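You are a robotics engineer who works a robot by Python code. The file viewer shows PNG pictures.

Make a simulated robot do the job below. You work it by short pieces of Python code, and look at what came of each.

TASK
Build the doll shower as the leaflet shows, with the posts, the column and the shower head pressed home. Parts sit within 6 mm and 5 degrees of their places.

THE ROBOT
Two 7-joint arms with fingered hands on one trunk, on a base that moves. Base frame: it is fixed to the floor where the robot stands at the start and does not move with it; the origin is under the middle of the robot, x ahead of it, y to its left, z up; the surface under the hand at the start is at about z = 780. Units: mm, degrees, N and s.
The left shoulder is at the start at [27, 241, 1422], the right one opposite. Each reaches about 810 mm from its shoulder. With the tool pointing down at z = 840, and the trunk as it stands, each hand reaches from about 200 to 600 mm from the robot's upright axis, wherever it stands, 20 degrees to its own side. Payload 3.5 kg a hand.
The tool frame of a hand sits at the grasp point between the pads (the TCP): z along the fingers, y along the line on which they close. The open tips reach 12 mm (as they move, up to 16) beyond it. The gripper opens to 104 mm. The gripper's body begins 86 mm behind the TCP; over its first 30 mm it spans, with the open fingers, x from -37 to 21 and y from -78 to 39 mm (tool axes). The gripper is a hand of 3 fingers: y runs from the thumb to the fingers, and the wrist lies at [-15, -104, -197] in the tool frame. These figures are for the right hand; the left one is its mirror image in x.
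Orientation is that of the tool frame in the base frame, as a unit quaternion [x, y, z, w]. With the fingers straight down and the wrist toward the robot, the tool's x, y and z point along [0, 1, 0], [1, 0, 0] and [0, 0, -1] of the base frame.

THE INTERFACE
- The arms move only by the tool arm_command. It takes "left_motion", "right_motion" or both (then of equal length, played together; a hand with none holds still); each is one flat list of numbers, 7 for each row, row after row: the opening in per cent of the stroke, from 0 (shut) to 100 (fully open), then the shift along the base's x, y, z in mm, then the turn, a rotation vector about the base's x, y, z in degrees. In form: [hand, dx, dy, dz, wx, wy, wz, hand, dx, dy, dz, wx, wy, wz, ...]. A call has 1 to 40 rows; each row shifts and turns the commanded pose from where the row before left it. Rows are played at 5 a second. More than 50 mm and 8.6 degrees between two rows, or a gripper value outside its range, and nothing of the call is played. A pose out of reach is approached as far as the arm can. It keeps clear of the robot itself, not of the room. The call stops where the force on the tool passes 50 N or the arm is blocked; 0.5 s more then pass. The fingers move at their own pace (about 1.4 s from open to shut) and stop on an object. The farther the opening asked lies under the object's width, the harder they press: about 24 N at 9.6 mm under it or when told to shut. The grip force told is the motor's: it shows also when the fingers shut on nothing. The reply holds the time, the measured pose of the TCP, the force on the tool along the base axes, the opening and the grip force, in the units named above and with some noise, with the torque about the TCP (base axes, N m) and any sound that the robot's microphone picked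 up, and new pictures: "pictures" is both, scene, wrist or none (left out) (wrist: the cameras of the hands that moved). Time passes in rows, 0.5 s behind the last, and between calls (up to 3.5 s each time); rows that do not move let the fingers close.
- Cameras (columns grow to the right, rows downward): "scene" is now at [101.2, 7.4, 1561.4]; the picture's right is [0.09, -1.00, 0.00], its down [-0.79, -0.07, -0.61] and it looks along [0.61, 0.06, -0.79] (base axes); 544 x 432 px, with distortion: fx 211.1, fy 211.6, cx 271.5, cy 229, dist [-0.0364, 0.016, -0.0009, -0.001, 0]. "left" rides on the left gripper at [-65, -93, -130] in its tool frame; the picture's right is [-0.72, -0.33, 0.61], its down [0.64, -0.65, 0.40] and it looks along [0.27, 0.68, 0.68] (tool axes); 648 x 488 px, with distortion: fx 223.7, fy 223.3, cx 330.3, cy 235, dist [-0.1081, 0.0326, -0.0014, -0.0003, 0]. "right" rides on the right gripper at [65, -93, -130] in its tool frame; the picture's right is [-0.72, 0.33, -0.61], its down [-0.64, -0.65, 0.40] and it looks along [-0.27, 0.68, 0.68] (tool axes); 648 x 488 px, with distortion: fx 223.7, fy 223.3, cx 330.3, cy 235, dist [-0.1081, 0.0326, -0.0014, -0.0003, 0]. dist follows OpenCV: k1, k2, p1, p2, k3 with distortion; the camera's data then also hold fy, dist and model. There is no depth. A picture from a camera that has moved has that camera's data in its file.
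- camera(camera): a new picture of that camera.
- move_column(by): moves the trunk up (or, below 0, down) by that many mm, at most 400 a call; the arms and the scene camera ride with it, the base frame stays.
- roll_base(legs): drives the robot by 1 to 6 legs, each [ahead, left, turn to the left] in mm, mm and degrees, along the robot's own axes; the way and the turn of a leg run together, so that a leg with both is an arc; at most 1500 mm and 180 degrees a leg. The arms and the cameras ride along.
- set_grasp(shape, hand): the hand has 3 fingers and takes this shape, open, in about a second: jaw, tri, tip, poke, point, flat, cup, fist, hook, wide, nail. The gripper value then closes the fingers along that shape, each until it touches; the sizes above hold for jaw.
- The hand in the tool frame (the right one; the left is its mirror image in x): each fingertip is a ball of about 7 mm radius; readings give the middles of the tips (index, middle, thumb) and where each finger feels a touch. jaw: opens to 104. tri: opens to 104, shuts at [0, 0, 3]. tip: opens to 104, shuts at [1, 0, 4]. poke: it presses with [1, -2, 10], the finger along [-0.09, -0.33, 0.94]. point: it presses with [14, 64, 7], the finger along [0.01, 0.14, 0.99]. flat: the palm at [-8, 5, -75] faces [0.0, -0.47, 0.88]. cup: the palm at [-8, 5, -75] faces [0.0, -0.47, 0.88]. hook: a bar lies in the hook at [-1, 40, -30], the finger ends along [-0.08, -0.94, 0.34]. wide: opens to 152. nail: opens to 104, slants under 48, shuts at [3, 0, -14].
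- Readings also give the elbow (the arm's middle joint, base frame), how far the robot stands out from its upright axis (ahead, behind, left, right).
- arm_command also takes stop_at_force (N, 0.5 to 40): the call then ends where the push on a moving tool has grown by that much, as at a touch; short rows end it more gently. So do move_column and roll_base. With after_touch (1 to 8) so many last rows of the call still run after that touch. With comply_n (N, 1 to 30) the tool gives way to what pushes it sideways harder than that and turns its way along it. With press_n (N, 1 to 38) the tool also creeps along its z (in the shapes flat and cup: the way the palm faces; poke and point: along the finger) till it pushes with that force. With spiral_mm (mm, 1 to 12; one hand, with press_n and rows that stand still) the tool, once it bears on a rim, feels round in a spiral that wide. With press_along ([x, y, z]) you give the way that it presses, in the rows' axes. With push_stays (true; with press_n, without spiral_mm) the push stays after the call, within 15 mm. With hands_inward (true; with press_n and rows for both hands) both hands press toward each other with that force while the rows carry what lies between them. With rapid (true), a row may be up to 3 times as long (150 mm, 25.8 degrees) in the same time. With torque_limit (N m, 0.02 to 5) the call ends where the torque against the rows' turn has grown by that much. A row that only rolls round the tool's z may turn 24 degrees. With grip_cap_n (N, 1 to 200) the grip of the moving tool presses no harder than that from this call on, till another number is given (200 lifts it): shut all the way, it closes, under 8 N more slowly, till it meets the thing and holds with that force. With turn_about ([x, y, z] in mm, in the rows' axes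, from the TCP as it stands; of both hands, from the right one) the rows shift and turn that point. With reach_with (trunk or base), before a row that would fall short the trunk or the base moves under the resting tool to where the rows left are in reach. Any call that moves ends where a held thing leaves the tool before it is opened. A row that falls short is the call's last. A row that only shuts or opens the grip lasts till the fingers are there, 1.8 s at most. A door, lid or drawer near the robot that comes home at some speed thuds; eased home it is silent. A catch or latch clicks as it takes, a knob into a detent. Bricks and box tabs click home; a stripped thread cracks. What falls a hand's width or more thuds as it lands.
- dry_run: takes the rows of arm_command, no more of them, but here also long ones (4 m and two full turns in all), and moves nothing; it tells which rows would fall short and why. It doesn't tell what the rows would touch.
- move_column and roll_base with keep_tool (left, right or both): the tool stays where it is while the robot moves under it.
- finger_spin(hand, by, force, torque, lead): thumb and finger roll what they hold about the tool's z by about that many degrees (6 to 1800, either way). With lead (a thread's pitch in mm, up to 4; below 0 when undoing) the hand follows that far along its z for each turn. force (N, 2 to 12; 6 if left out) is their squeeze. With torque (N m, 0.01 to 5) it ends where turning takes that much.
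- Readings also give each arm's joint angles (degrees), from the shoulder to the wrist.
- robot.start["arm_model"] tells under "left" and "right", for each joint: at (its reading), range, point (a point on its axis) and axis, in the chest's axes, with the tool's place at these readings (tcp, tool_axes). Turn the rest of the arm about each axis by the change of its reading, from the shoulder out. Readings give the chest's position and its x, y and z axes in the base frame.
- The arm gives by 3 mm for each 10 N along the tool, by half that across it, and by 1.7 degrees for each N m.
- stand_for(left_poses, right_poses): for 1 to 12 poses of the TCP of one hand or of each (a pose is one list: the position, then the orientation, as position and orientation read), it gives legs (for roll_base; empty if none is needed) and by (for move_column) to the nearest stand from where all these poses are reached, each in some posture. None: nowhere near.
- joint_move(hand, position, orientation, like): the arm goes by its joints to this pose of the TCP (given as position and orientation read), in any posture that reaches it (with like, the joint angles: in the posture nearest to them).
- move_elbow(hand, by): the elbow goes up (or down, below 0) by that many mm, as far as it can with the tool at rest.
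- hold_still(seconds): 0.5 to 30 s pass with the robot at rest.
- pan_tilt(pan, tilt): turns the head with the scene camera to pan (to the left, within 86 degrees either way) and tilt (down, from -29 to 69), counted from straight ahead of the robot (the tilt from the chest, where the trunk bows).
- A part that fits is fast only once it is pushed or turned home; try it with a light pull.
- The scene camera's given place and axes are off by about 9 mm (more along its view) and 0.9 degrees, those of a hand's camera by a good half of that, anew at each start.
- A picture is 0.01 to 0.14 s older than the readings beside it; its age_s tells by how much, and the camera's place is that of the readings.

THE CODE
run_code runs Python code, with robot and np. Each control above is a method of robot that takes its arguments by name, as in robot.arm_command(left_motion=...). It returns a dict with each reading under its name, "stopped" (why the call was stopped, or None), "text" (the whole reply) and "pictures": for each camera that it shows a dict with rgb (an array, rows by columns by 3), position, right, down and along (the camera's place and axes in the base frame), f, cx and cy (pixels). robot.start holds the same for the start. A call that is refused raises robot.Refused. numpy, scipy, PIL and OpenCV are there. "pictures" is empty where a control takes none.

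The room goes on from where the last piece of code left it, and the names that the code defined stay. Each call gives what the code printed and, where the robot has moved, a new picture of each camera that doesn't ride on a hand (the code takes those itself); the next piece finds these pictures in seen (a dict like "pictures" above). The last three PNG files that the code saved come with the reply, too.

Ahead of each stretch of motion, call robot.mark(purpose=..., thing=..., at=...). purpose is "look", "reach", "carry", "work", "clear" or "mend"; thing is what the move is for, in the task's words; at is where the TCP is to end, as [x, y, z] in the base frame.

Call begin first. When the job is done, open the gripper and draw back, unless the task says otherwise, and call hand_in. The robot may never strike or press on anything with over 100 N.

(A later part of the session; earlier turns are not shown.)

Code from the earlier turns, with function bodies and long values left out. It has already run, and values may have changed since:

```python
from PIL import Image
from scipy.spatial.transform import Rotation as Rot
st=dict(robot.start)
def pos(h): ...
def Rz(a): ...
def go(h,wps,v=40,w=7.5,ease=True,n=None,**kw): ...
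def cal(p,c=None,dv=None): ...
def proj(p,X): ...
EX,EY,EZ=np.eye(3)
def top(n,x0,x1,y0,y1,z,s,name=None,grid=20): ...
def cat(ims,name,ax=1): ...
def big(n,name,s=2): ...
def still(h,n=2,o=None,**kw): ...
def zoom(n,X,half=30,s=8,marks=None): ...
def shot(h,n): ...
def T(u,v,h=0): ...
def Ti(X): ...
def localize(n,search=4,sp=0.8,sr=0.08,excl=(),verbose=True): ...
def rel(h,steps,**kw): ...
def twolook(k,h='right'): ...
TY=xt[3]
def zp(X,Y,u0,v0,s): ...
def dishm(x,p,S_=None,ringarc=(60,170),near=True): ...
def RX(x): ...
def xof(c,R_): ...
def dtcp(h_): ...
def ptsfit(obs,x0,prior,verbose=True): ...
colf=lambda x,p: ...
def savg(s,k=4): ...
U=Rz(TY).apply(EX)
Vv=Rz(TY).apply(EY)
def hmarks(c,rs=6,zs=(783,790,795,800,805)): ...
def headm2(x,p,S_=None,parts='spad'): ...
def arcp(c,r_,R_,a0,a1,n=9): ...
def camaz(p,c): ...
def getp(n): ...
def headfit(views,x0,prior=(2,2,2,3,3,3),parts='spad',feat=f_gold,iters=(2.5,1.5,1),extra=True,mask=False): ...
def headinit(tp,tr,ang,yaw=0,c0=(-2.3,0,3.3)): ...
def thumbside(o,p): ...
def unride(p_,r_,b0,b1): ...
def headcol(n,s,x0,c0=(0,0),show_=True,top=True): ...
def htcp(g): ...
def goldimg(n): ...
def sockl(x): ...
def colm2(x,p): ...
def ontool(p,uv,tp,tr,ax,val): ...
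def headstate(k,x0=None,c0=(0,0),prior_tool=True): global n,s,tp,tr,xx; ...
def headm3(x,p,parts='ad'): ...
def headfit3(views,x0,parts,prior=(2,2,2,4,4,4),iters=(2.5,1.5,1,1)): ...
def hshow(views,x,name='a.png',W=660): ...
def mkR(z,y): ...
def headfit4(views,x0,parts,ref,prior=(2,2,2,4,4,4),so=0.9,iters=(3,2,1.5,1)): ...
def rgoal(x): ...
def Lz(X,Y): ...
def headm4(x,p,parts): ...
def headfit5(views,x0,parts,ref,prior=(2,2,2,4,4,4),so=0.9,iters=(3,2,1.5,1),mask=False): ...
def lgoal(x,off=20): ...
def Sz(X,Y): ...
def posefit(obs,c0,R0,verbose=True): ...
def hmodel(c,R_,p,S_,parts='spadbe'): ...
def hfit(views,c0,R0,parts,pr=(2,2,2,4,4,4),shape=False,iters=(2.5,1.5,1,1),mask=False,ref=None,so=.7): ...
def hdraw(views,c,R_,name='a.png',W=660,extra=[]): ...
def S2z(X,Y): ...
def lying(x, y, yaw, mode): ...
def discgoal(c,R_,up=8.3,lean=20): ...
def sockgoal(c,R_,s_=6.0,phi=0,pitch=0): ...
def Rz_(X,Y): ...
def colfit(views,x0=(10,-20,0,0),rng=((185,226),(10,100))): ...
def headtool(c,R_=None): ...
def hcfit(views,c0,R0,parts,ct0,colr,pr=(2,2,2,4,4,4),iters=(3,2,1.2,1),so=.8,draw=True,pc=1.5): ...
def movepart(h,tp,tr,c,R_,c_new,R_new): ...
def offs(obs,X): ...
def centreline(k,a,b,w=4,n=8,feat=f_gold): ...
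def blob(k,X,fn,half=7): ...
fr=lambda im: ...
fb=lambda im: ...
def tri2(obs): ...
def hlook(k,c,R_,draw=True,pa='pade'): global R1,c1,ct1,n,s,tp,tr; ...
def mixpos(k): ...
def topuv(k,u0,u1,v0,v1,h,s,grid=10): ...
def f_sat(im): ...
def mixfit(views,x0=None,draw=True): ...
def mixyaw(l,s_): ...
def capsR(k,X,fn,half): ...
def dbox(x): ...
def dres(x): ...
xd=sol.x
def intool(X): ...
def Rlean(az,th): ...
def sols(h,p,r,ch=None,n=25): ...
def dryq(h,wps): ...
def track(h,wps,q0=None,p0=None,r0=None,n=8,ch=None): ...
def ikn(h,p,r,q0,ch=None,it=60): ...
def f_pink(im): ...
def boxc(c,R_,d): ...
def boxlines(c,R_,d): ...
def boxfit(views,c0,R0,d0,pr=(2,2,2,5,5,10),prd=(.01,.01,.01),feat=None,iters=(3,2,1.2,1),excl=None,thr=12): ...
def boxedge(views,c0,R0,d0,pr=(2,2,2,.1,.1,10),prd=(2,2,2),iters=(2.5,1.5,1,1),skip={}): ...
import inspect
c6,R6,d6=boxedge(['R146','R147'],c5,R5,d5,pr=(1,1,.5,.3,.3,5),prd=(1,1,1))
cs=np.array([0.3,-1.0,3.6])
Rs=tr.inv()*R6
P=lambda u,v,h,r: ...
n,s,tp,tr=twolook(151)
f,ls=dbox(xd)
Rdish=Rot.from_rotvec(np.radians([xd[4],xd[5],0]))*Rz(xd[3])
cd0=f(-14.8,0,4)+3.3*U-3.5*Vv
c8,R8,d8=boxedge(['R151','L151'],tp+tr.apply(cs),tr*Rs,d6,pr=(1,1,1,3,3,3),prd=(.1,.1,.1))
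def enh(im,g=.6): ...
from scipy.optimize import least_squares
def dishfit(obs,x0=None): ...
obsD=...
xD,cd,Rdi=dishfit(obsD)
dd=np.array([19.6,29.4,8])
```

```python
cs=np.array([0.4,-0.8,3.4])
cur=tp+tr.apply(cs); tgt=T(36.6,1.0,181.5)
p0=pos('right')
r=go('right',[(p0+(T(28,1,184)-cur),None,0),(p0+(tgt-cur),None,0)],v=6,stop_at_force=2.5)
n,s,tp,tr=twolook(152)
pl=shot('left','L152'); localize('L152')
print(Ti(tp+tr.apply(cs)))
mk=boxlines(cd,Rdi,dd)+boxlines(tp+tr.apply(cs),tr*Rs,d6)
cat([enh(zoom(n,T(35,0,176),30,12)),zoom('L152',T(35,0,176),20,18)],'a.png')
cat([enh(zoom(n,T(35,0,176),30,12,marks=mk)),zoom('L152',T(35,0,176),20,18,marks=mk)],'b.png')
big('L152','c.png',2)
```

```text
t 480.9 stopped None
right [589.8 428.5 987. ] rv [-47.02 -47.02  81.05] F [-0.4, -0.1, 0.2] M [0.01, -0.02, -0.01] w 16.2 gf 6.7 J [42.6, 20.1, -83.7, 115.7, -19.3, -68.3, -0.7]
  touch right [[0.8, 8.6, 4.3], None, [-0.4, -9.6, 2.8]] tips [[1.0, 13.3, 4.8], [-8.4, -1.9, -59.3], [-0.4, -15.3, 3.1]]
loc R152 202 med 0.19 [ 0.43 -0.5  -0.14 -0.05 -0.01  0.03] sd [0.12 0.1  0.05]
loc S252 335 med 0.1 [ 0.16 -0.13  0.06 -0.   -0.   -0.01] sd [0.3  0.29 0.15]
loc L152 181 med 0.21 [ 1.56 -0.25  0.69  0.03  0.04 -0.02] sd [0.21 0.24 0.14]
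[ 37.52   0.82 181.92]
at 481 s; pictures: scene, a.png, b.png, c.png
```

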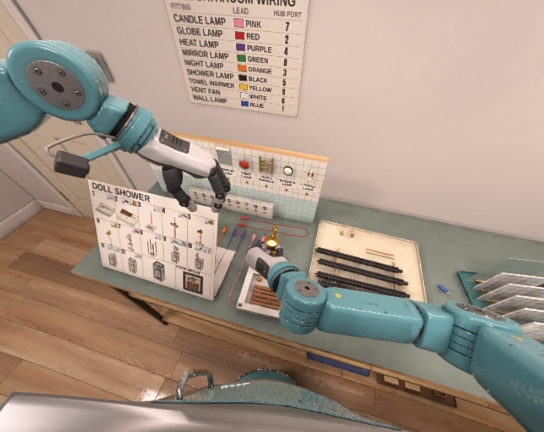

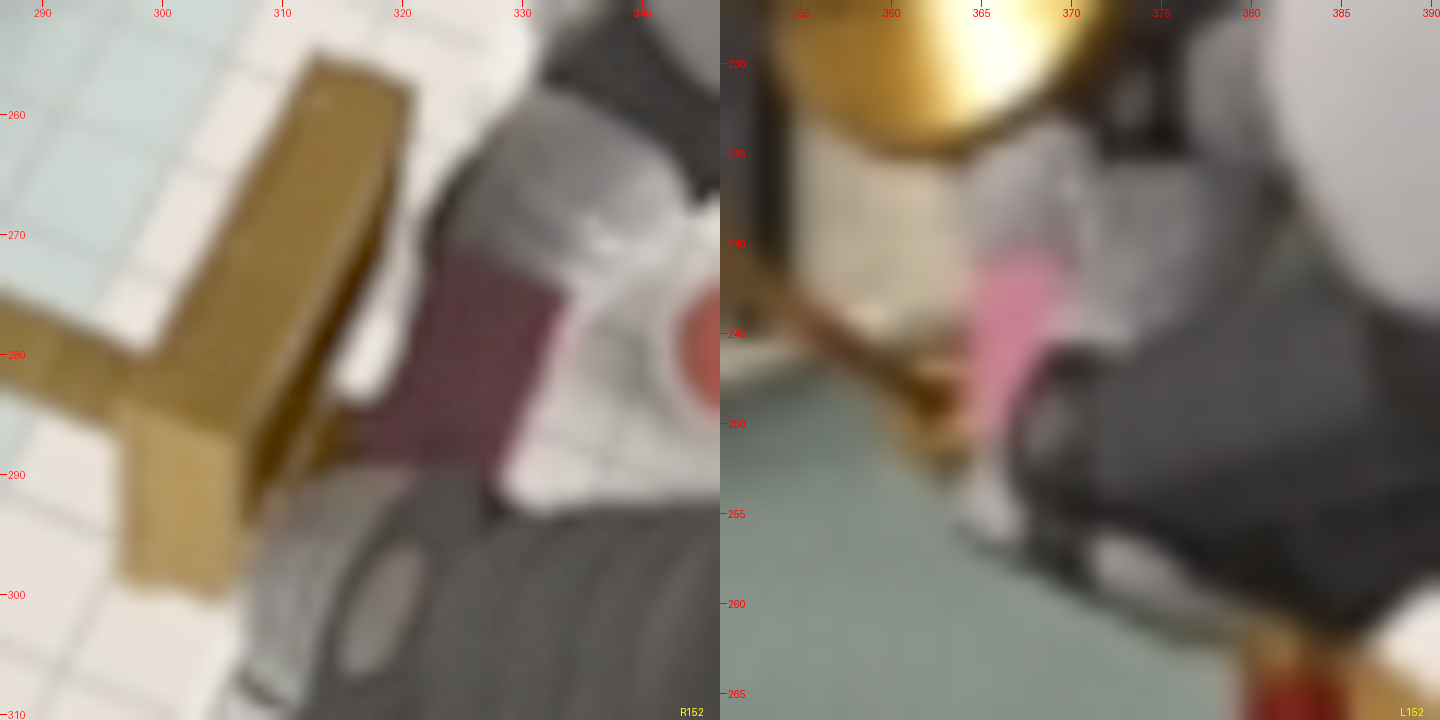

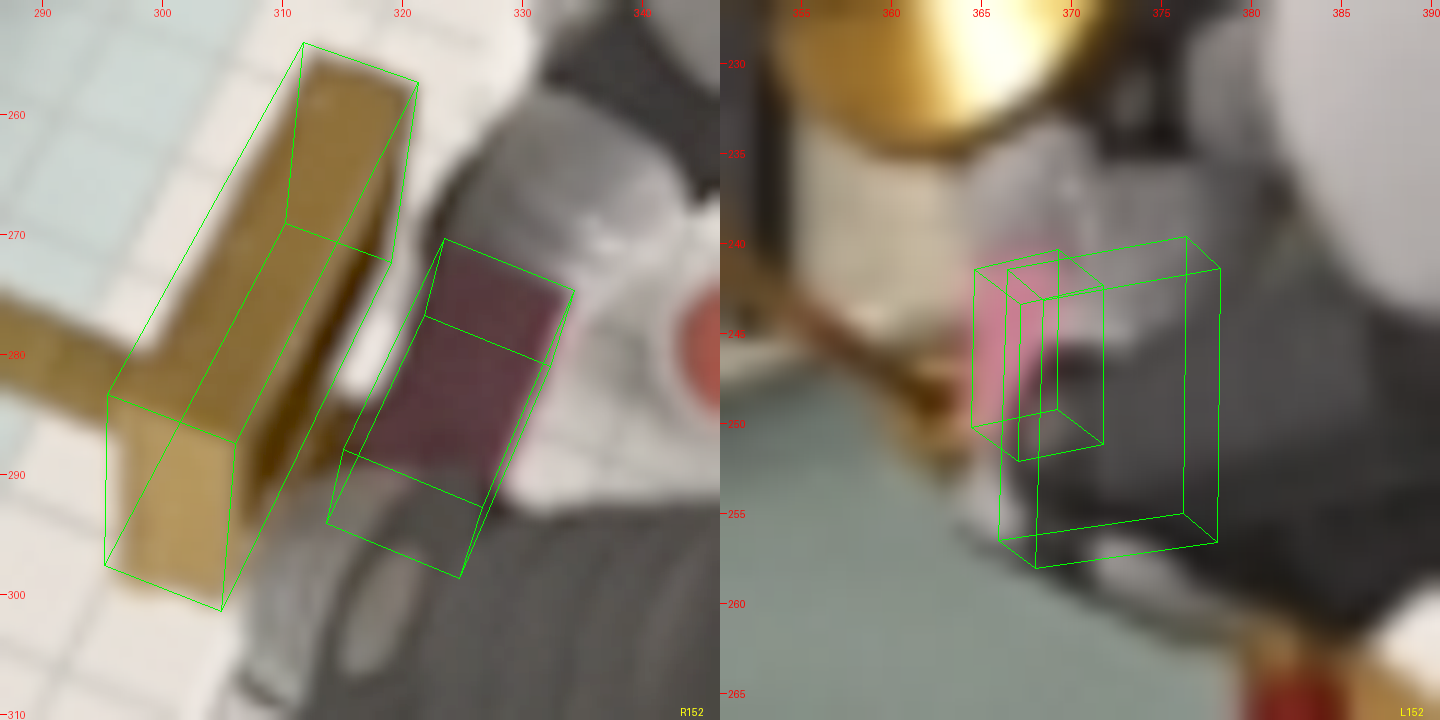

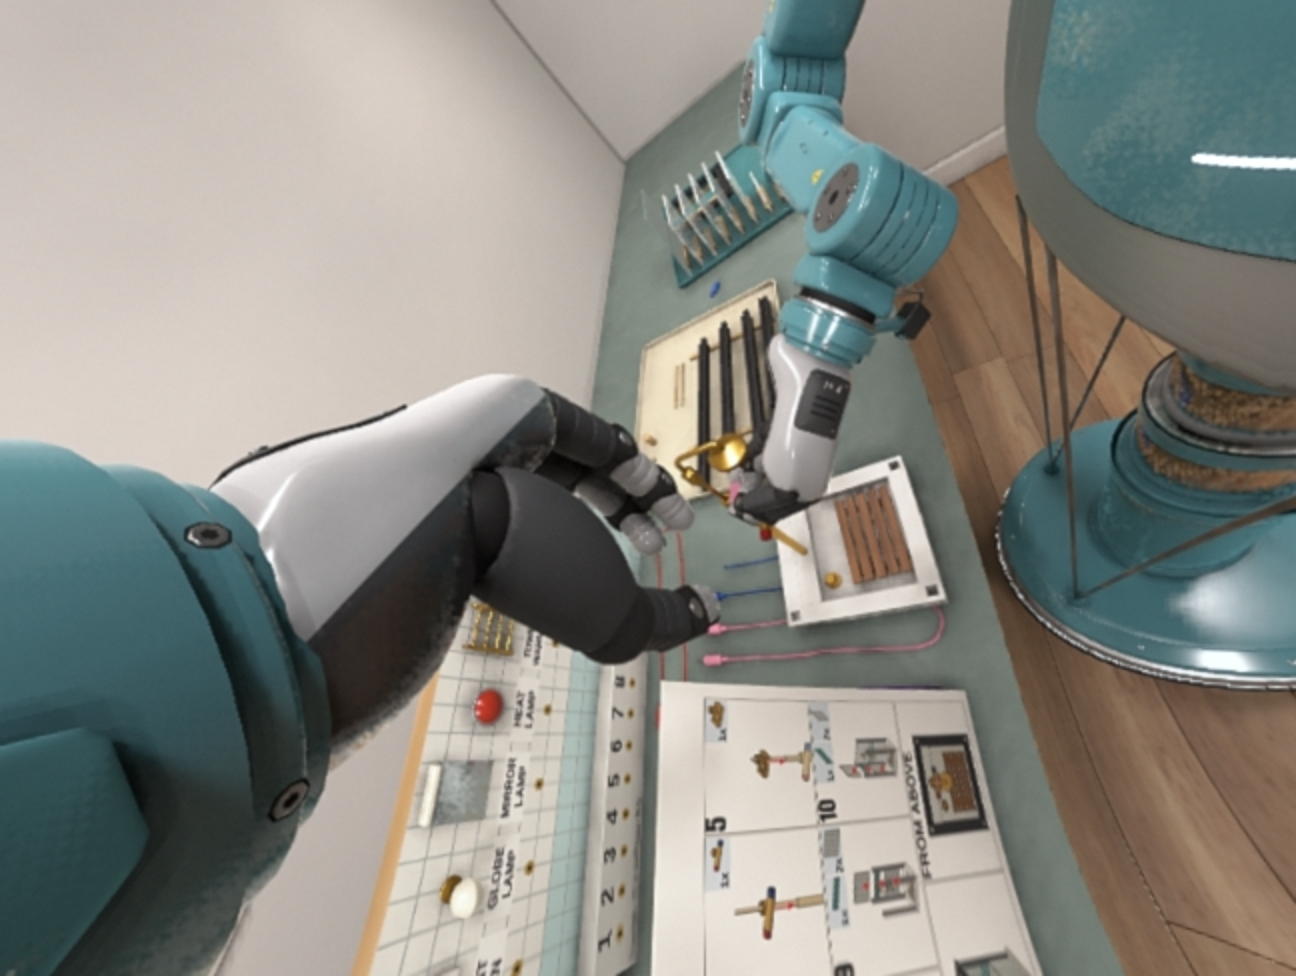

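```python
d=-1.1*U+[0,0,-1.3]
rel('right',[d,(0,0,0)])
robot.mark(purpose='clear',thing='soap',at=[float(x) for x in pos('right')])
r=still('right',3,o=30)
print([l for l in r['text'].split('\n') if 'sound' in l or 'heard' in l])
n,s,tp,tr=twolook(153)
pl=shot('left','L153'); localize('L153')
tips=[tp+tr.apply(x) for x in st['right_fingertips']]; print([Ti(x) for x in tips])
cat([enh(zoom(n,T(35,0,176),30,12)),zoom('L153',T(35,0,176),20,18)],'a.png')
```

```text
t 481.5 stopped None
right [586.5 427.4 986.6] rv [-46.94 -47.13  81.17] F [-0.1, -0.3, 0.1] M [0.02, -0.02, -0.01] w 16.2 gf 6.8 J [42.4, 20.1, -83.9, 115.7, -19.7, -68.2, -0.6]
  touch right [[1.3, 9.1, 3.2], None, [0.7, -9.9, 3.1]] tips [[1.0, 13.3, 4.8], [-8.4, -1.9, -59.3], [-0.4, -15.3, 3.1]]
t 483.0 stopped None
right [586.4 427.3 986.3] rv [-46.94 -47.13  81.17] F [-0.8, 0.0, 0.0] M [-0.03, -0.02, 0.01] w 32.0 gf 0.1 J [42.4, 20.2, -83.9, 115.7, -19.7, -68.2, -0.6]
[]
loc R153 202 med 0.2 [ 0.32 -0.45  0.45  0.02 -0.02  0.02] sd [0.12 0.1  0.05]
loc S253 336 med 0.1 [ 0.2  -0.07  0.12  0.   -0.01 -0.01] sd [0.3  0.29 0.15]
loc L153 182 med 0.2 [ 1.56 -0.26  0.71  0.02  0.04 -0.01] sd [0.21 0.24 0.14]
[array([ 39.63,  23.92, 180.16]), array([ -3.8 ,   1.48, 213.92]), array([ 34.1 , -21.45, 180.31])]
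at 483 s; pictures: scene, a.png
```

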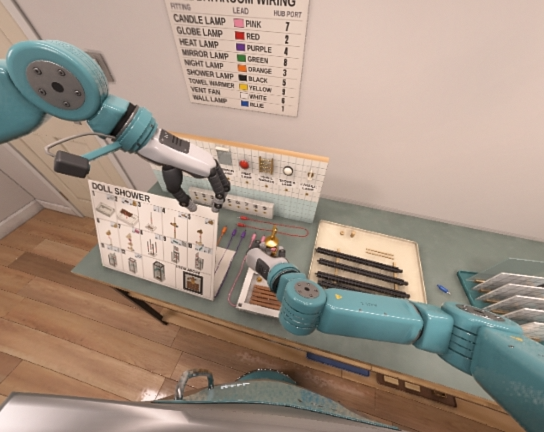

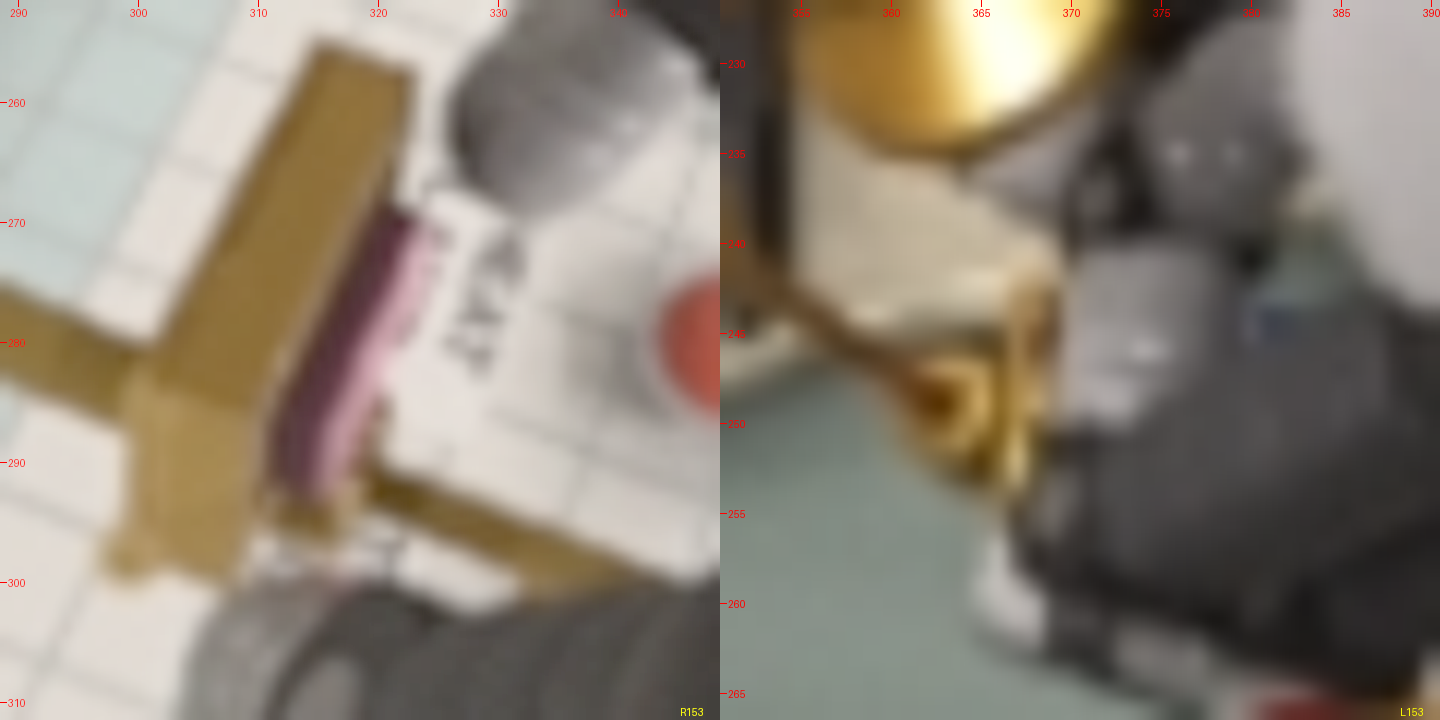

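```python
robot.mark(purpose='work',thing='soap dish',at=[float(x) for x in T(29,-7,170)])
idx=tips[0]+tr.apply([0,5,0])   # index once opened by 10 mm more
d=T(31,28,169.5)-idx; print(d)
p0=pos('right')
go('right',[(p0+[d[0],d[1],-2],None,40),(p0+d,None,40)],v=6)
n,s,tp,tr=twolook(154)
tips=[tp+tr.apply(x) for x in st['right_fingertips']]; print([Ti(x) for x in tips])
cat([enh(zoom(n,T(35,0,172),40,10)),enh(zoom(n,T(35,0,172),40,10,marks=boxlines(cd,Rdi,dd)+tips))],'a.png')
```

```text
[ -9.    -1.87 -10.65]
t 484.3 stopped None
right [577.7 426.8 974.8] rv [-46.94 -47.13  81.17] F [0.9, 0.0, 0.8] M [0.01, -0.02, 0.0] w 41.1 gf 0.0 J [41.4, 20.2, -85.7, 115.4, -22.0, -68.3, 1.1]
loc R154 205 med 0.22 [ 0.52 -0.12 -1.26 -0.08  0.07 -0.03] sd [0.12 0.1  0.05]
loc S254 334 med 0.1 [ 0.25 -0.08  0.17  0.   -0.02 -0.02] sd [0.3  0.28 0.15]
[array([ 30.22,  28.49, 170.06]), array([-13.52,   0.63, 203.44]), array([ 22.76, -28.24, 170.29])]
at 484 s; pictures: scene, a.png
```

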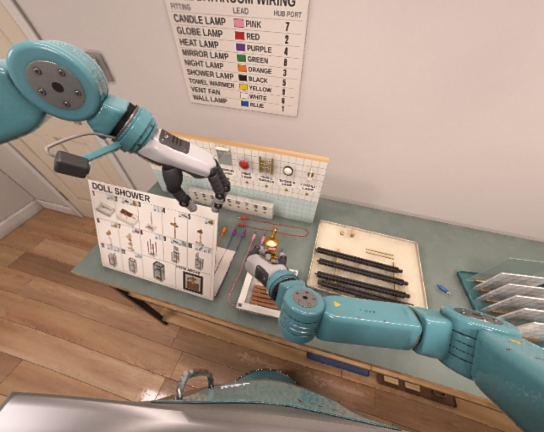

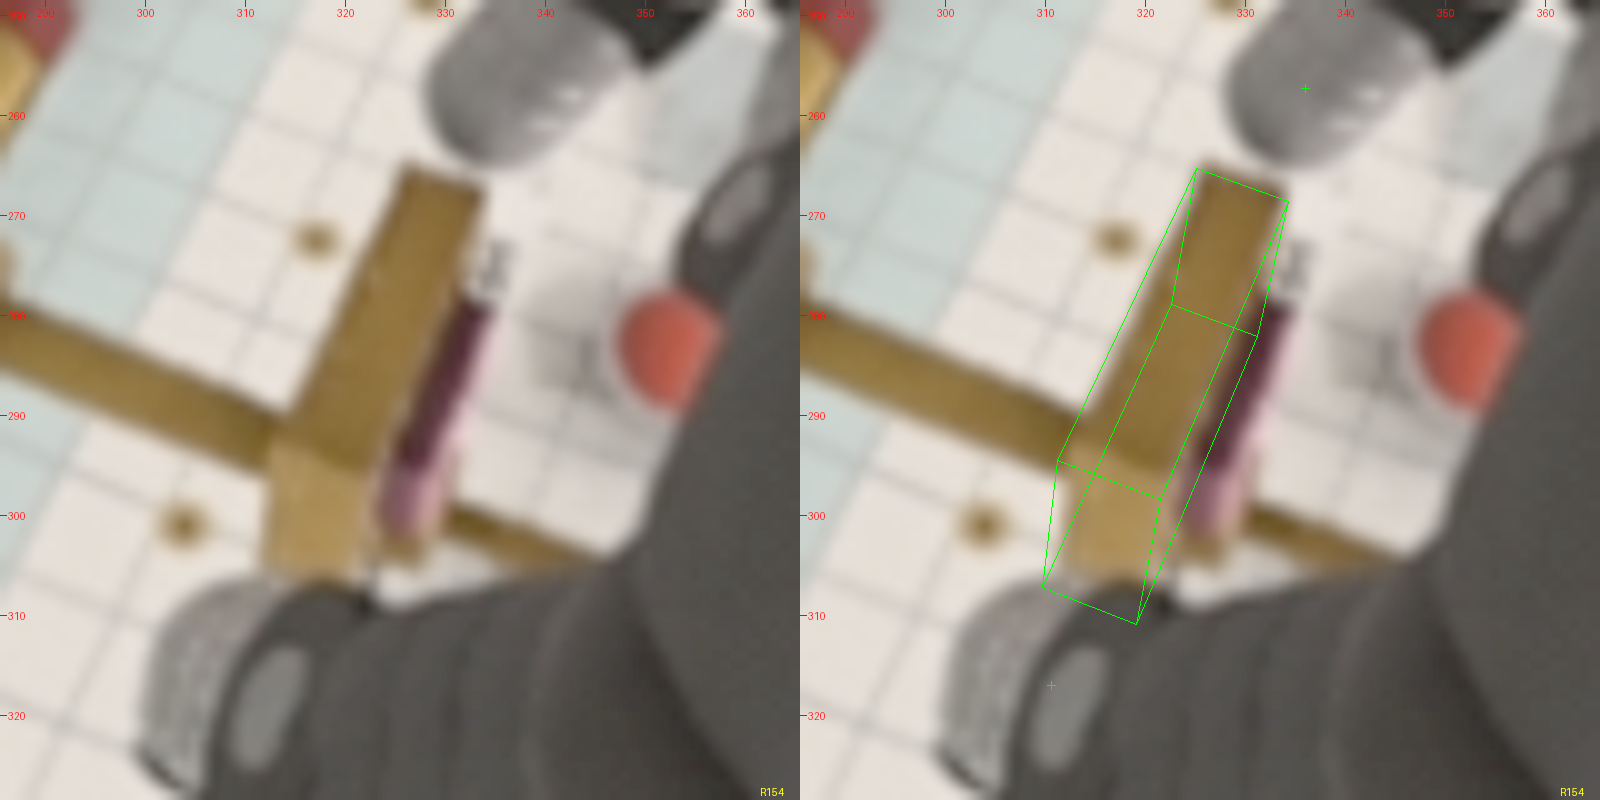

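```python
d=2*U-7.3*Vv+[0,0,-.5]
rel('right',[d*.4,d*.25,d*.2,d*.15,(0,0,0),(0,0,0)])
n,s,tp,tr=twolook(155)
tips=[tp+tr.apply(x) for x in st['right_fingertips']]; print([Ti(x) for x in tips])
ring=cd+Rdi.apply([14.8,0,0]); Rsq=Rz(TY)*Rot.from_rotvec(np.radians([0,-3.3,0])); csq=ring-Rsq.apply([14.8,0,0])
colL=[np.array([ring+[0,0,-35],ring+[0,0,35]])]
cat([enh(zoom(n,T(35,0,172),40,10,marks=boxlines(cd,Rdi,dd)+tips+colL)),enh(zoom(n,T(35,0,172),40,10,marks=boxlines(csq,Rsq,dd)+tips+colL))],'a.png')
```

```text
t 485.6 stopped None
right [581.4 421.4 975.1] rv [-46.94 -47.13  81.17] F [-0.2, 0.3, 0.2] M [0.0, 0.02, -0.01] w 41.0 gf 0.1 J [41.3, 21.6, -85.4, 116.1, -22.0, -67.6, 1.3]
loc R155 197 med 0.21 [-0.55  0.34  0.05 -0.01  0.04  0.11] sd [0.12 0.11 0.05]
loc S255 338 med 0.1 [ 0.3  -0.09  0.13 -0.   -0.02 -0.02] sd [0.3  0.28 0.15]
[array([ 32.64,  21.41, 169.15]), array([-11.11,  -6.46, 202.52]), array([ 25.16, -35.32, 169.36])]
at 486 s; pictures: scene, a.png
```

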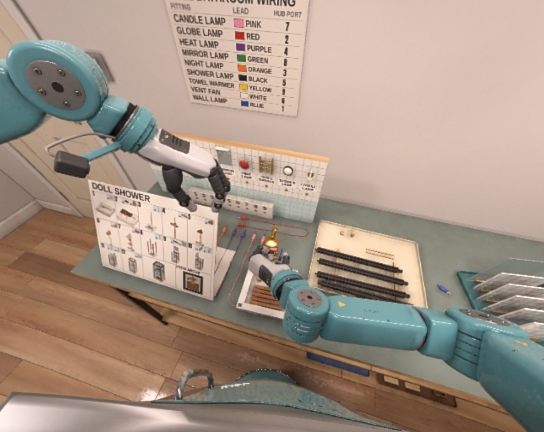

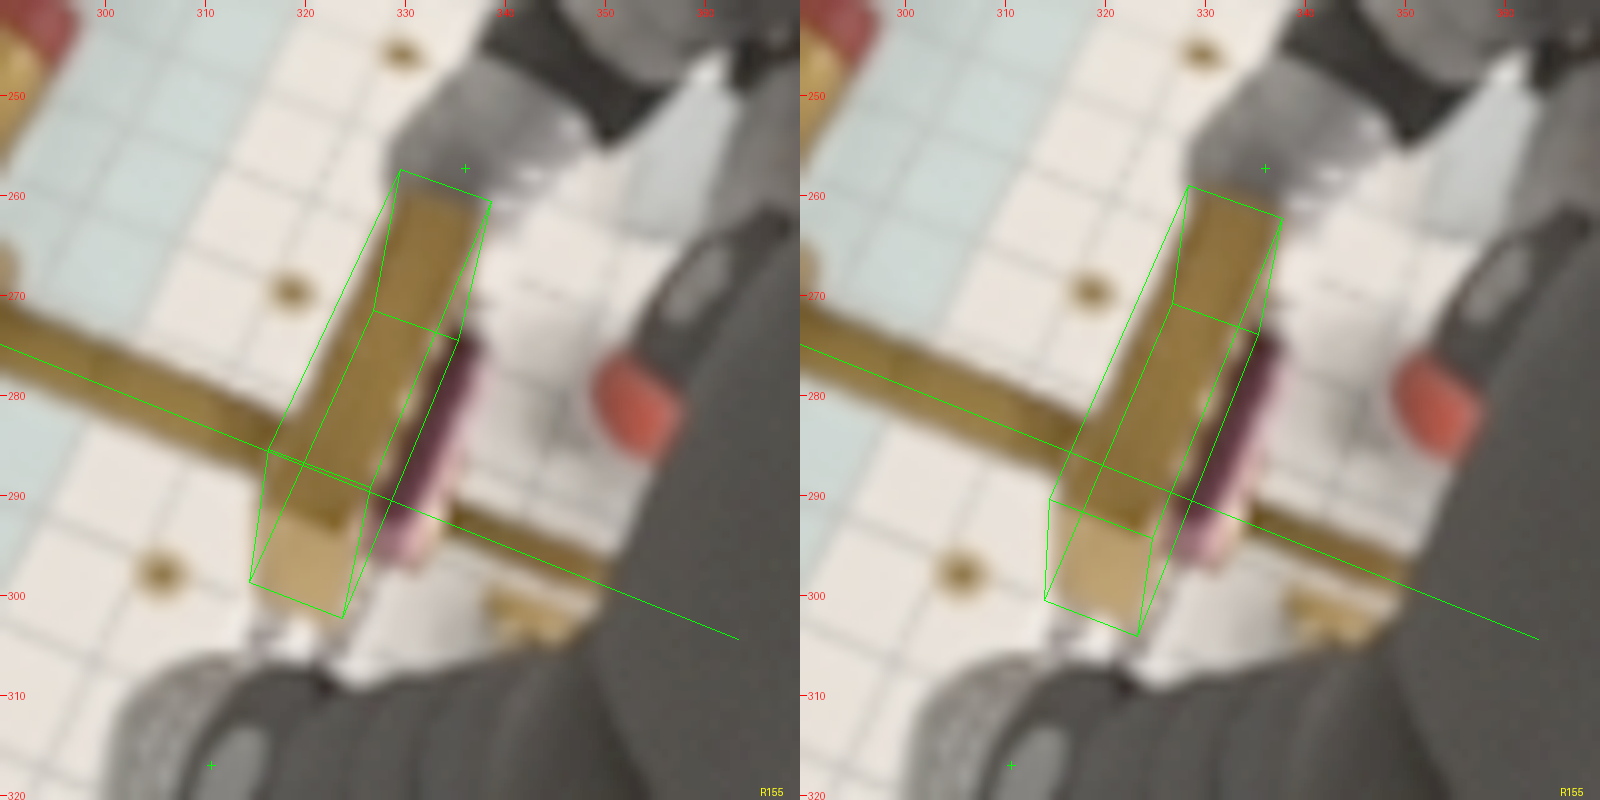

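```python
for k in ('R122','R131','S247','L147'): print(k,cal(k)['position'])
```

```text
R122 [557.58 -44.08 948.46]
R131 [416.56 266.4  972.95]
S247 [ 294.27  337.99 1440.86]
L147 [ 414.18  591.87 1297.32]
at 486 s; pictures: none, as the robot has not moved
```

```python
cat([top('R122',610,800,-50,340,815,2.4),top('R131',610,800,-50,340,815,2.4)],'t1.png',0)
cat([top('S247',610,800,-50,340,815,2.4),top('L147',610,800,-50,340,815,2.4)],'t2.png',0)
a=np.concatenate([np.array(Image.open('t1.png')),np.array(Image.open('t2.png'))],1); Image.fromarray(a).save('a.png')
big('R122','b.png',2); big('R131','c.png',2)
```

```text
at 486 s; pictures: a.png, b.png, c.png
```

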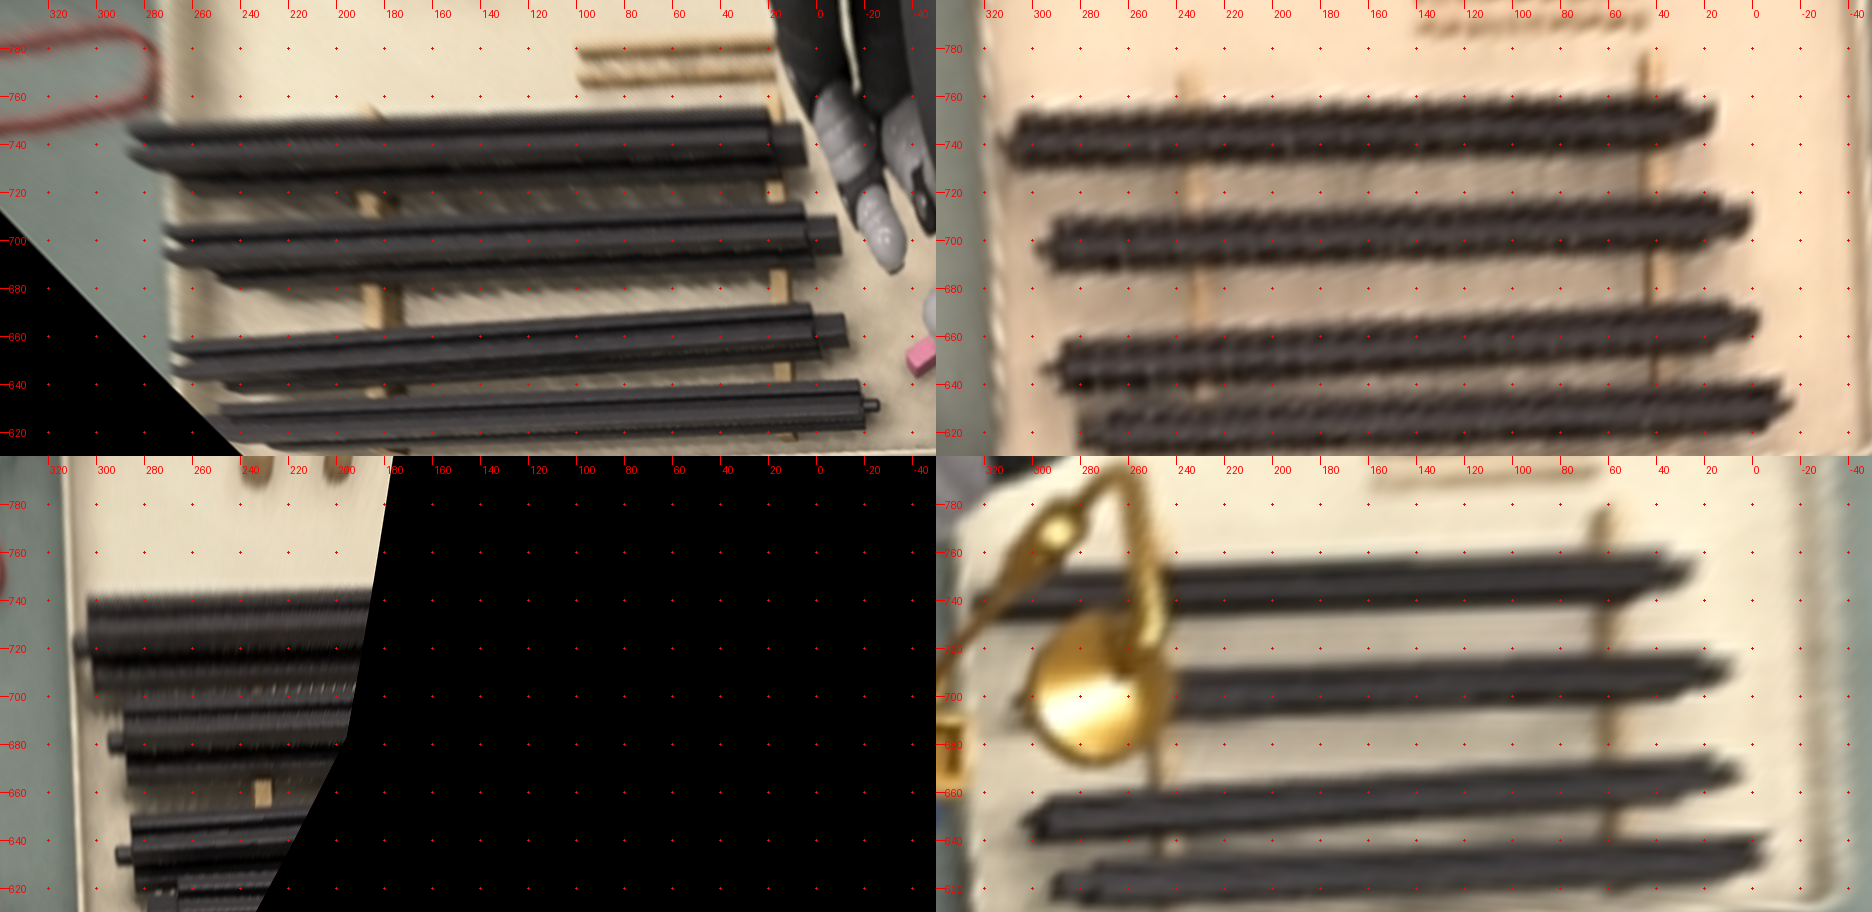

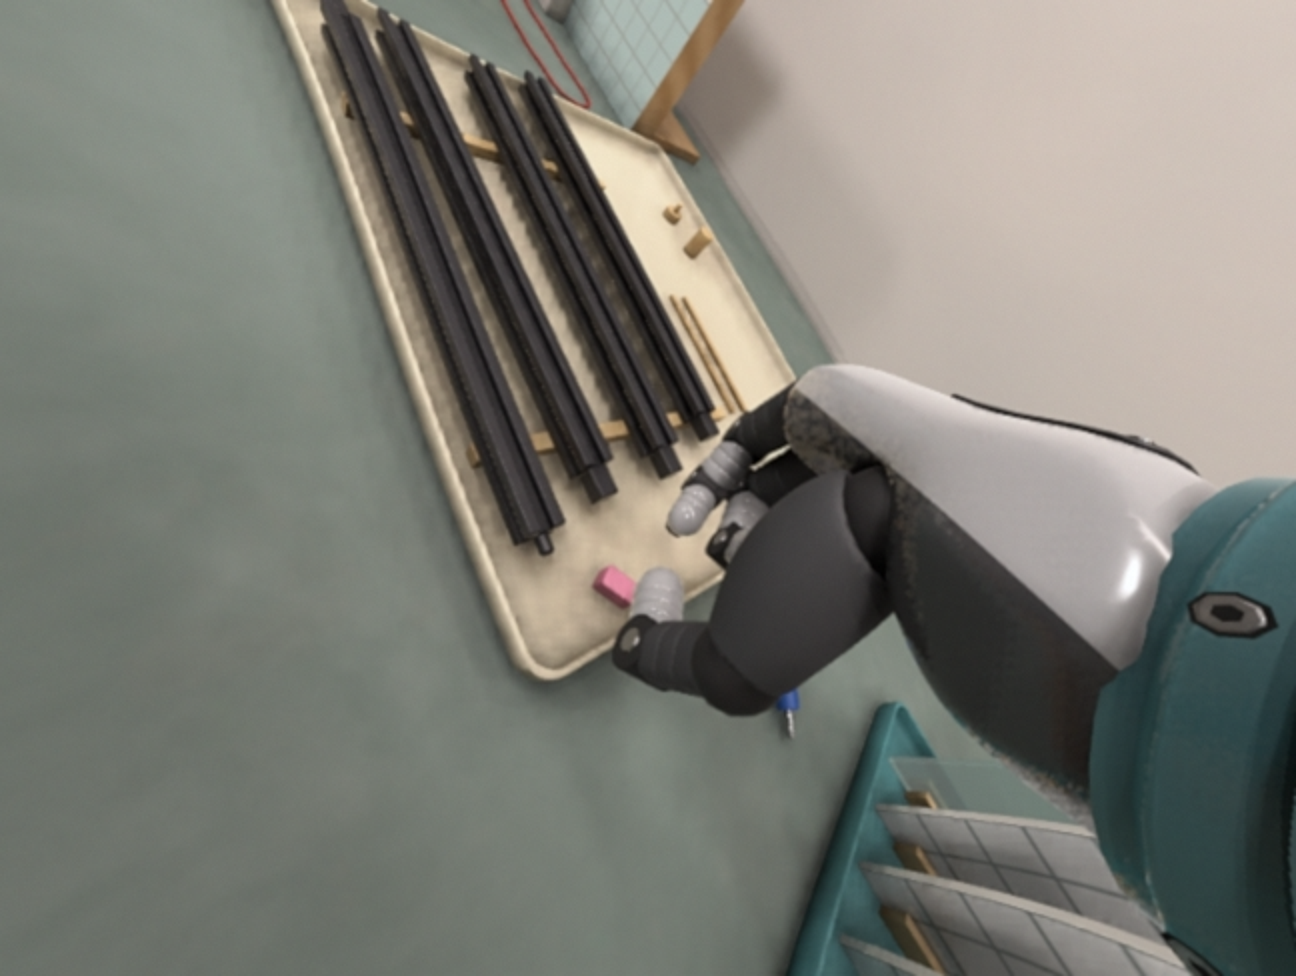

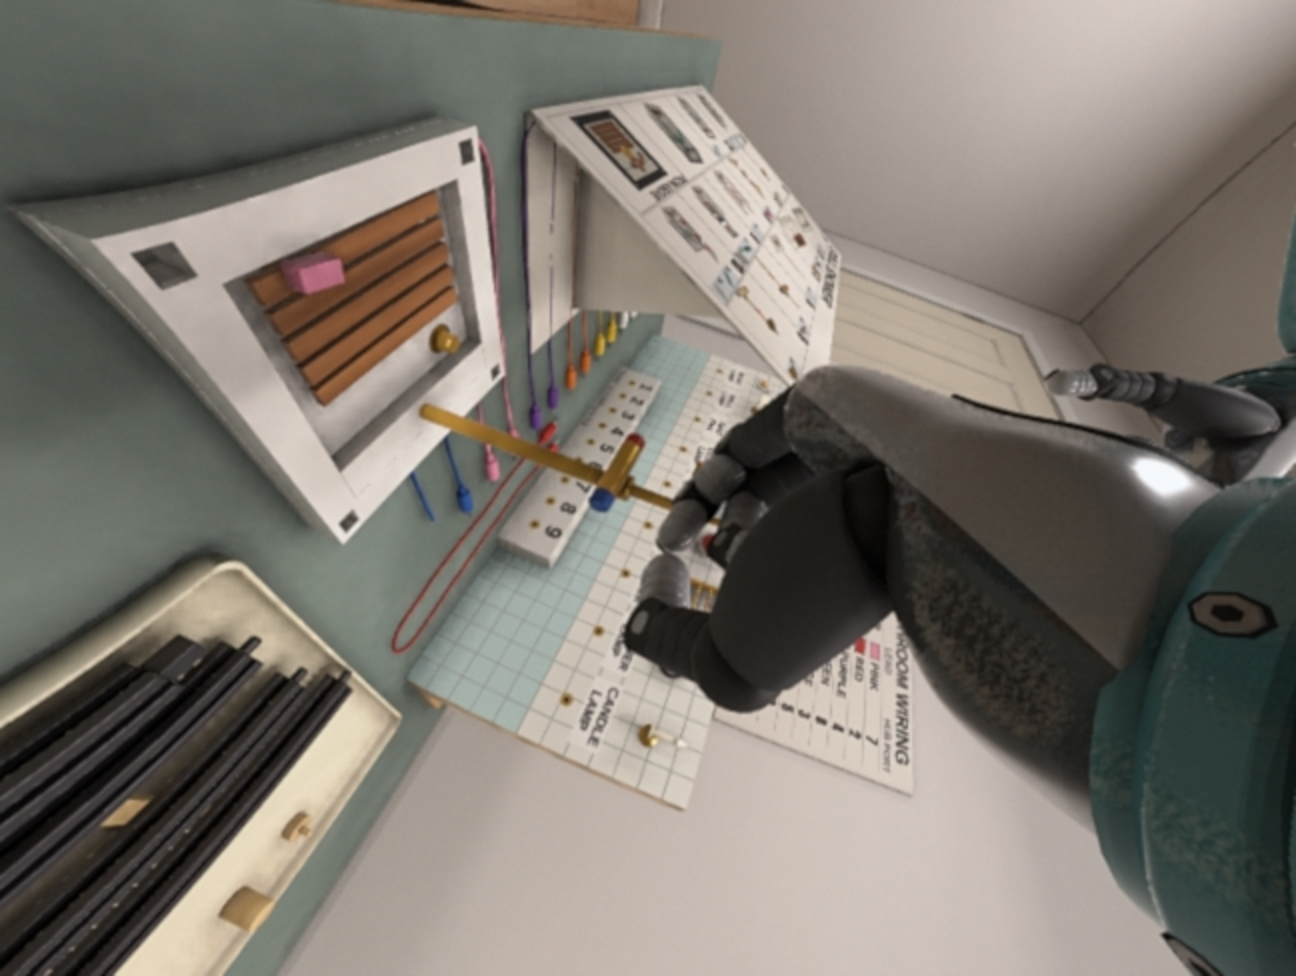

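```python
cat([enh(zoom('R122',(285,255),35,13),.55),enh(zoom('R131',(125,345),60,7),.55)],'a.png')
cat([enh(zoom('R122',(340,222),25,18),.55),enh(zoom('R122',(195,25),40,11),.55)],'b.png')
```

```text
at 486 s; pictures: a.png, b.png
```

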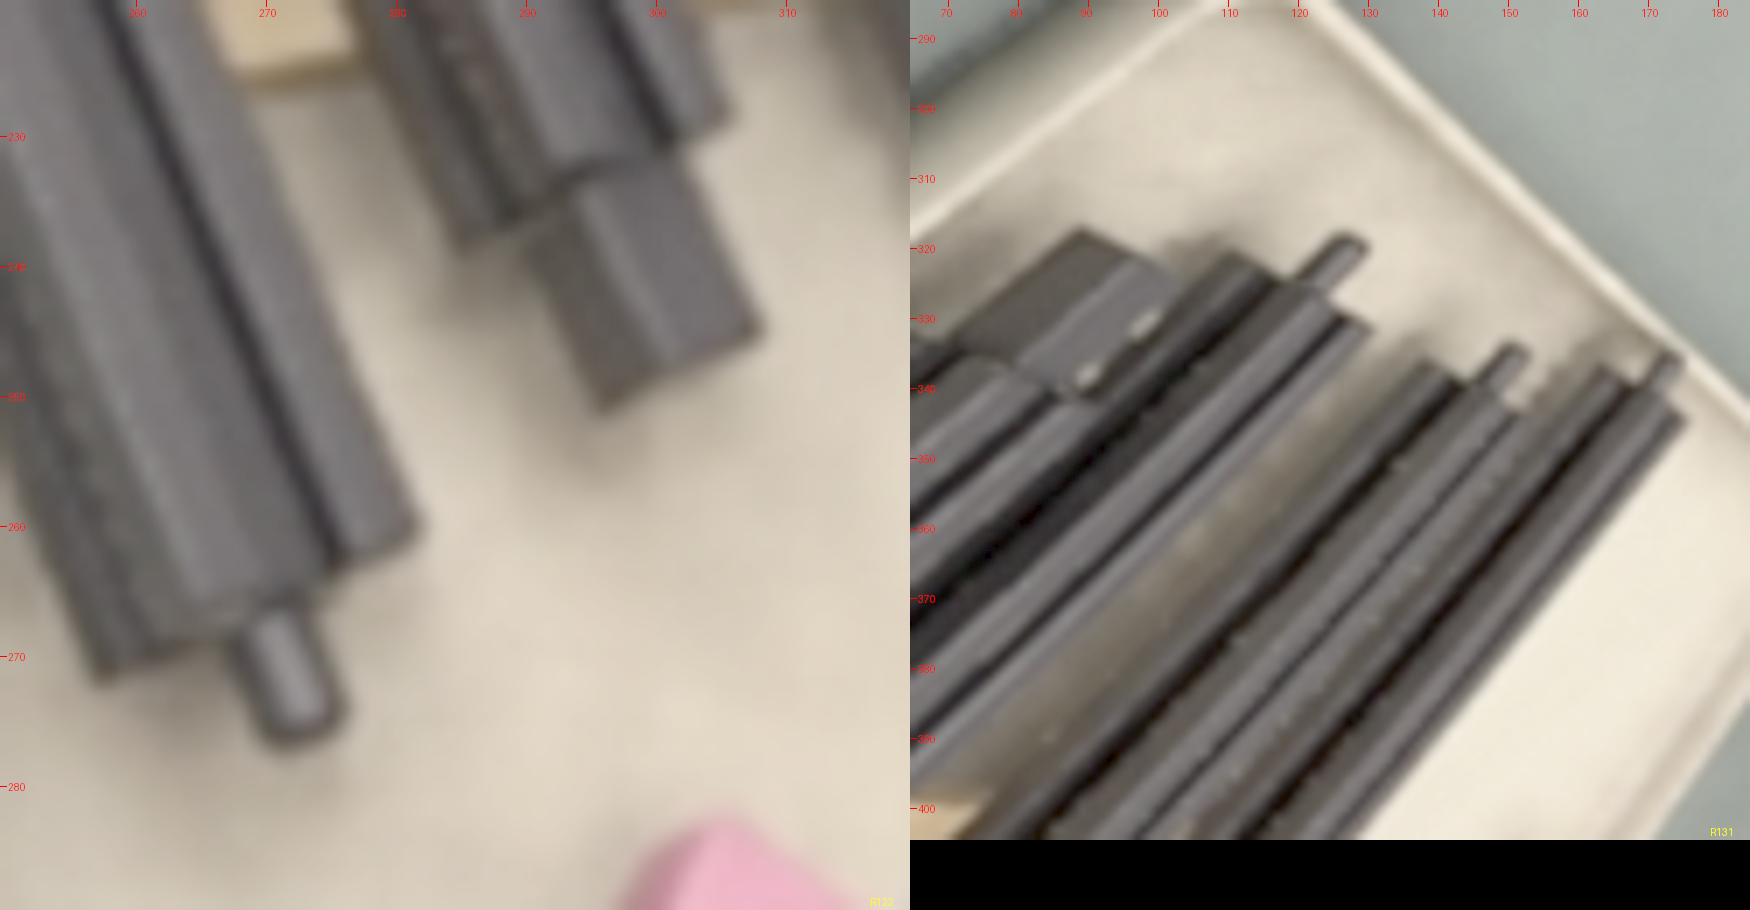

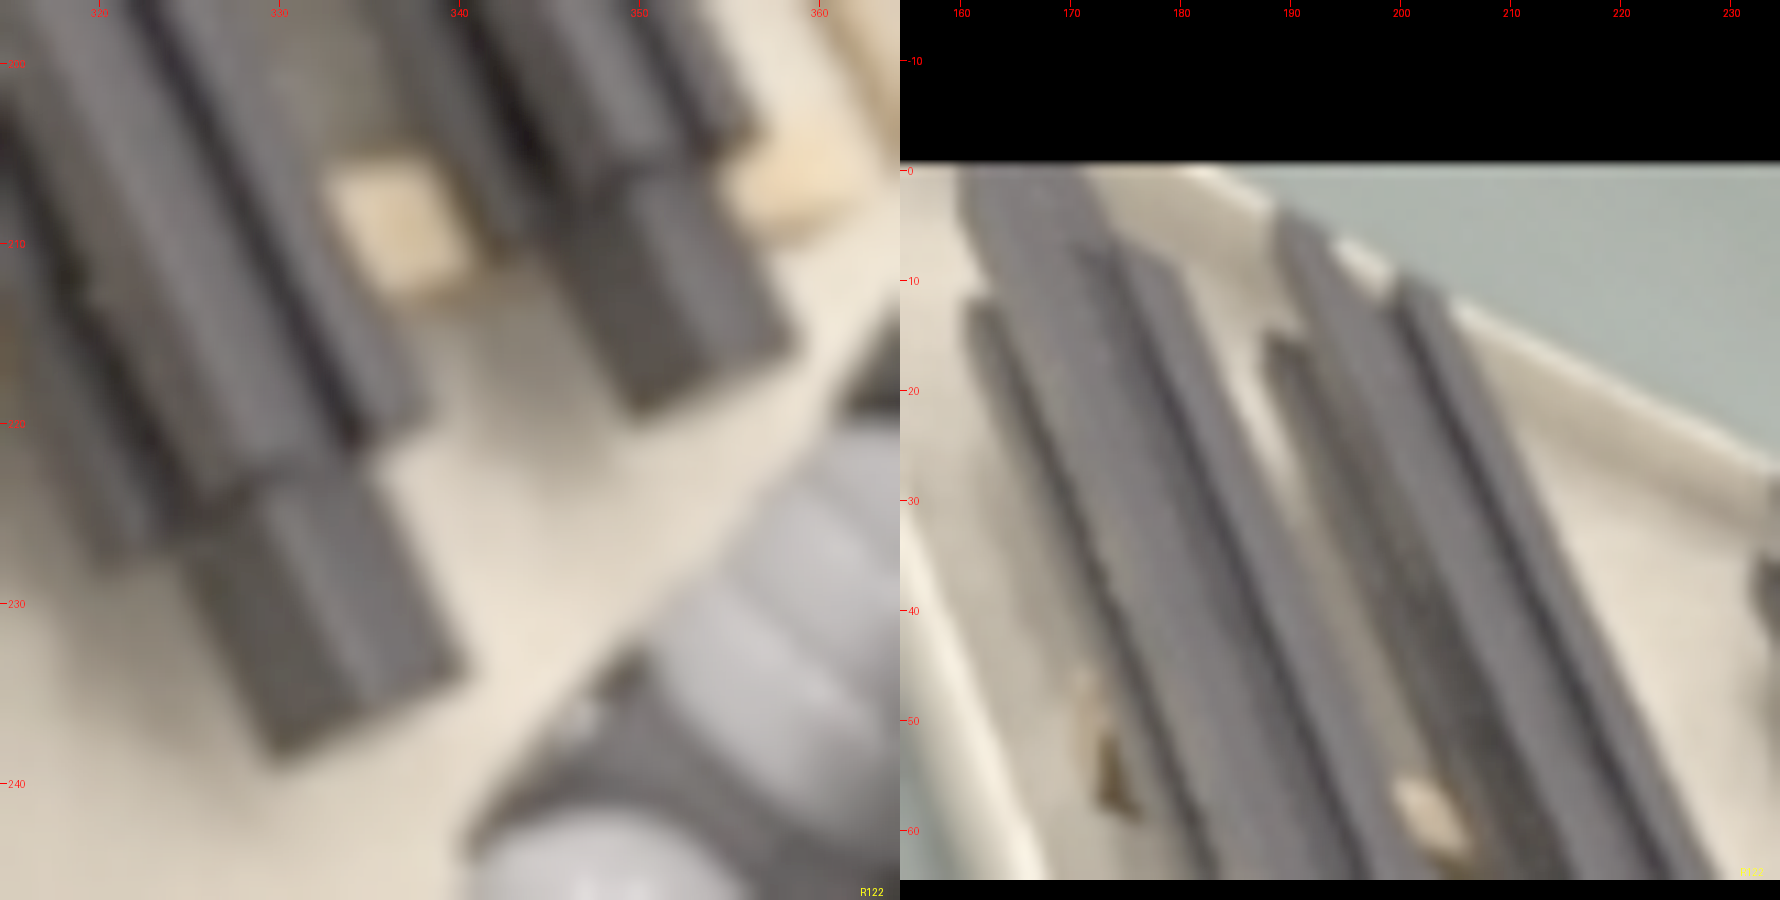

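```python
f_dark=lambda im:255-im.astype('f4').mean(2)
def pframe(x,i):  # shoulder centre, axis (towards the pin), side, up
    px,py,yaw=x[6+3*i:9+3*i]; a=np.radians(yaw); ax=np.array([-np.sin(a),np.cos(a),0])*(-1 if i==0 else 1); sd=np.array([np.cos(a),np.sin(a),0])
    return np.array([px,py,x[0]]),ax,sd
def ppt(x,i,kind,a,b):
    o,ax,sd=pframe(x,i); z,L_,W,TL,TW,PL=x[:6]
    s_,w={'sh':(0,W),'top':(L_,W),'ten':(-TL,TW),'pin':(L_+PL,0)}[kind]; return o+ax*s_+sd*a*w/2+EZ*b*w/2
PO=[('R122',0,'pin',0,0,272.5,276),('R122',0,'top',-1,-1,257,272),('R122',0,'top',1,1,282,260.5),
('R122',1,'ten',-1,-1,296,251.5),('R122',1,'ten',-1,1,301.5,248),('R122',1,'ten',1,1,308.5,245),('R122',1,'sh',-1,-1,285,238.5),('R122',1,'sh',1,1,306,229),
('R122',2,'ten',-1,-1,329.8,239.3),('R122',2,'ten',1,1,341,234),('R122',2,'sh',-1,-1,320,228.3),('R122',2,'sh',1,1,338.5,219.3),
('R122',3,'ten',-1,-1,349.8,220.3),('R122',3,'ten',1,1,359.3,216),('R122',3,'sh',-1,-1,341,211.5),('R122',3,'sh',1,1,357.2,204),
('R122',0,'sh',-1,-1,160.5,11.3),('R122',0,'sh',1,1,179.3,8.3),('R122',1,'top',-1,-1,187.7,14.5),('R122',1,'top',-1,1,189.3,2.8),('R122',1,'top',1,1,204,10.3),
('R131',0,'ten',-1,-1,88.8,316.8),('R131',0,'ten',-1,1,97,321),('R131',1,'pin',0,0,127.8,318.8),('R131',1,'top',-1,-1,110,320),('R131',1,'top',1,1,130.5,331.3),
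('R131',2,'pin',0,0,151.5,334),('R131',2,'top',-1,-1,138,335.5),('R131',3,'pin',0,0,173.5,335.5),('R131',3,'top',-1,-1,163.5,336),('R131',3,'top',1,1,175.5,344.3)]
x0=np.array([805,290,16,14,10,7, 628,265,2, 675,5,3, 719,8,2, 760,20,2.])
o=least_squares(lambda x:np.concatenate([proj(cal(k),ppt(x,i,kd,a,b))[0]-[u,v] for k,i,kd,a,b,u,v in PO]),x0,loss='soft_l1'); xp=o.x; print(xp.round(1),np.abs(o.fun).max(),np.median(np.abs(o.fun)))
def plines(x): return [np.array([ppt(x,i,'sh',a,b),ppt(x,i,'top',a,b)]) for i in range(4) for a in(-1,1) for b in(-1,1)]+[ppt(x,i,'pin',0,0) for i in range(4)]+[ppt(x,i,'ten',0,0) for i in range(4)]
cat([zoom('S247',[690,150,805],60,7,marks=plines(xp)),zoom('L147',[690,150,805],60,7,marks=plines(xp))],'a.png')
```

```text
[799.7 281.9  14.4  14.1   8.7   7.5 627.8 265.5   2.3 673.8   5.2   3.7 718.1   8.7   2.6 760.2  24.3   2.2] 4.7033203512633115 0.2945601639860769
at 486 s; pictures: a.png
```

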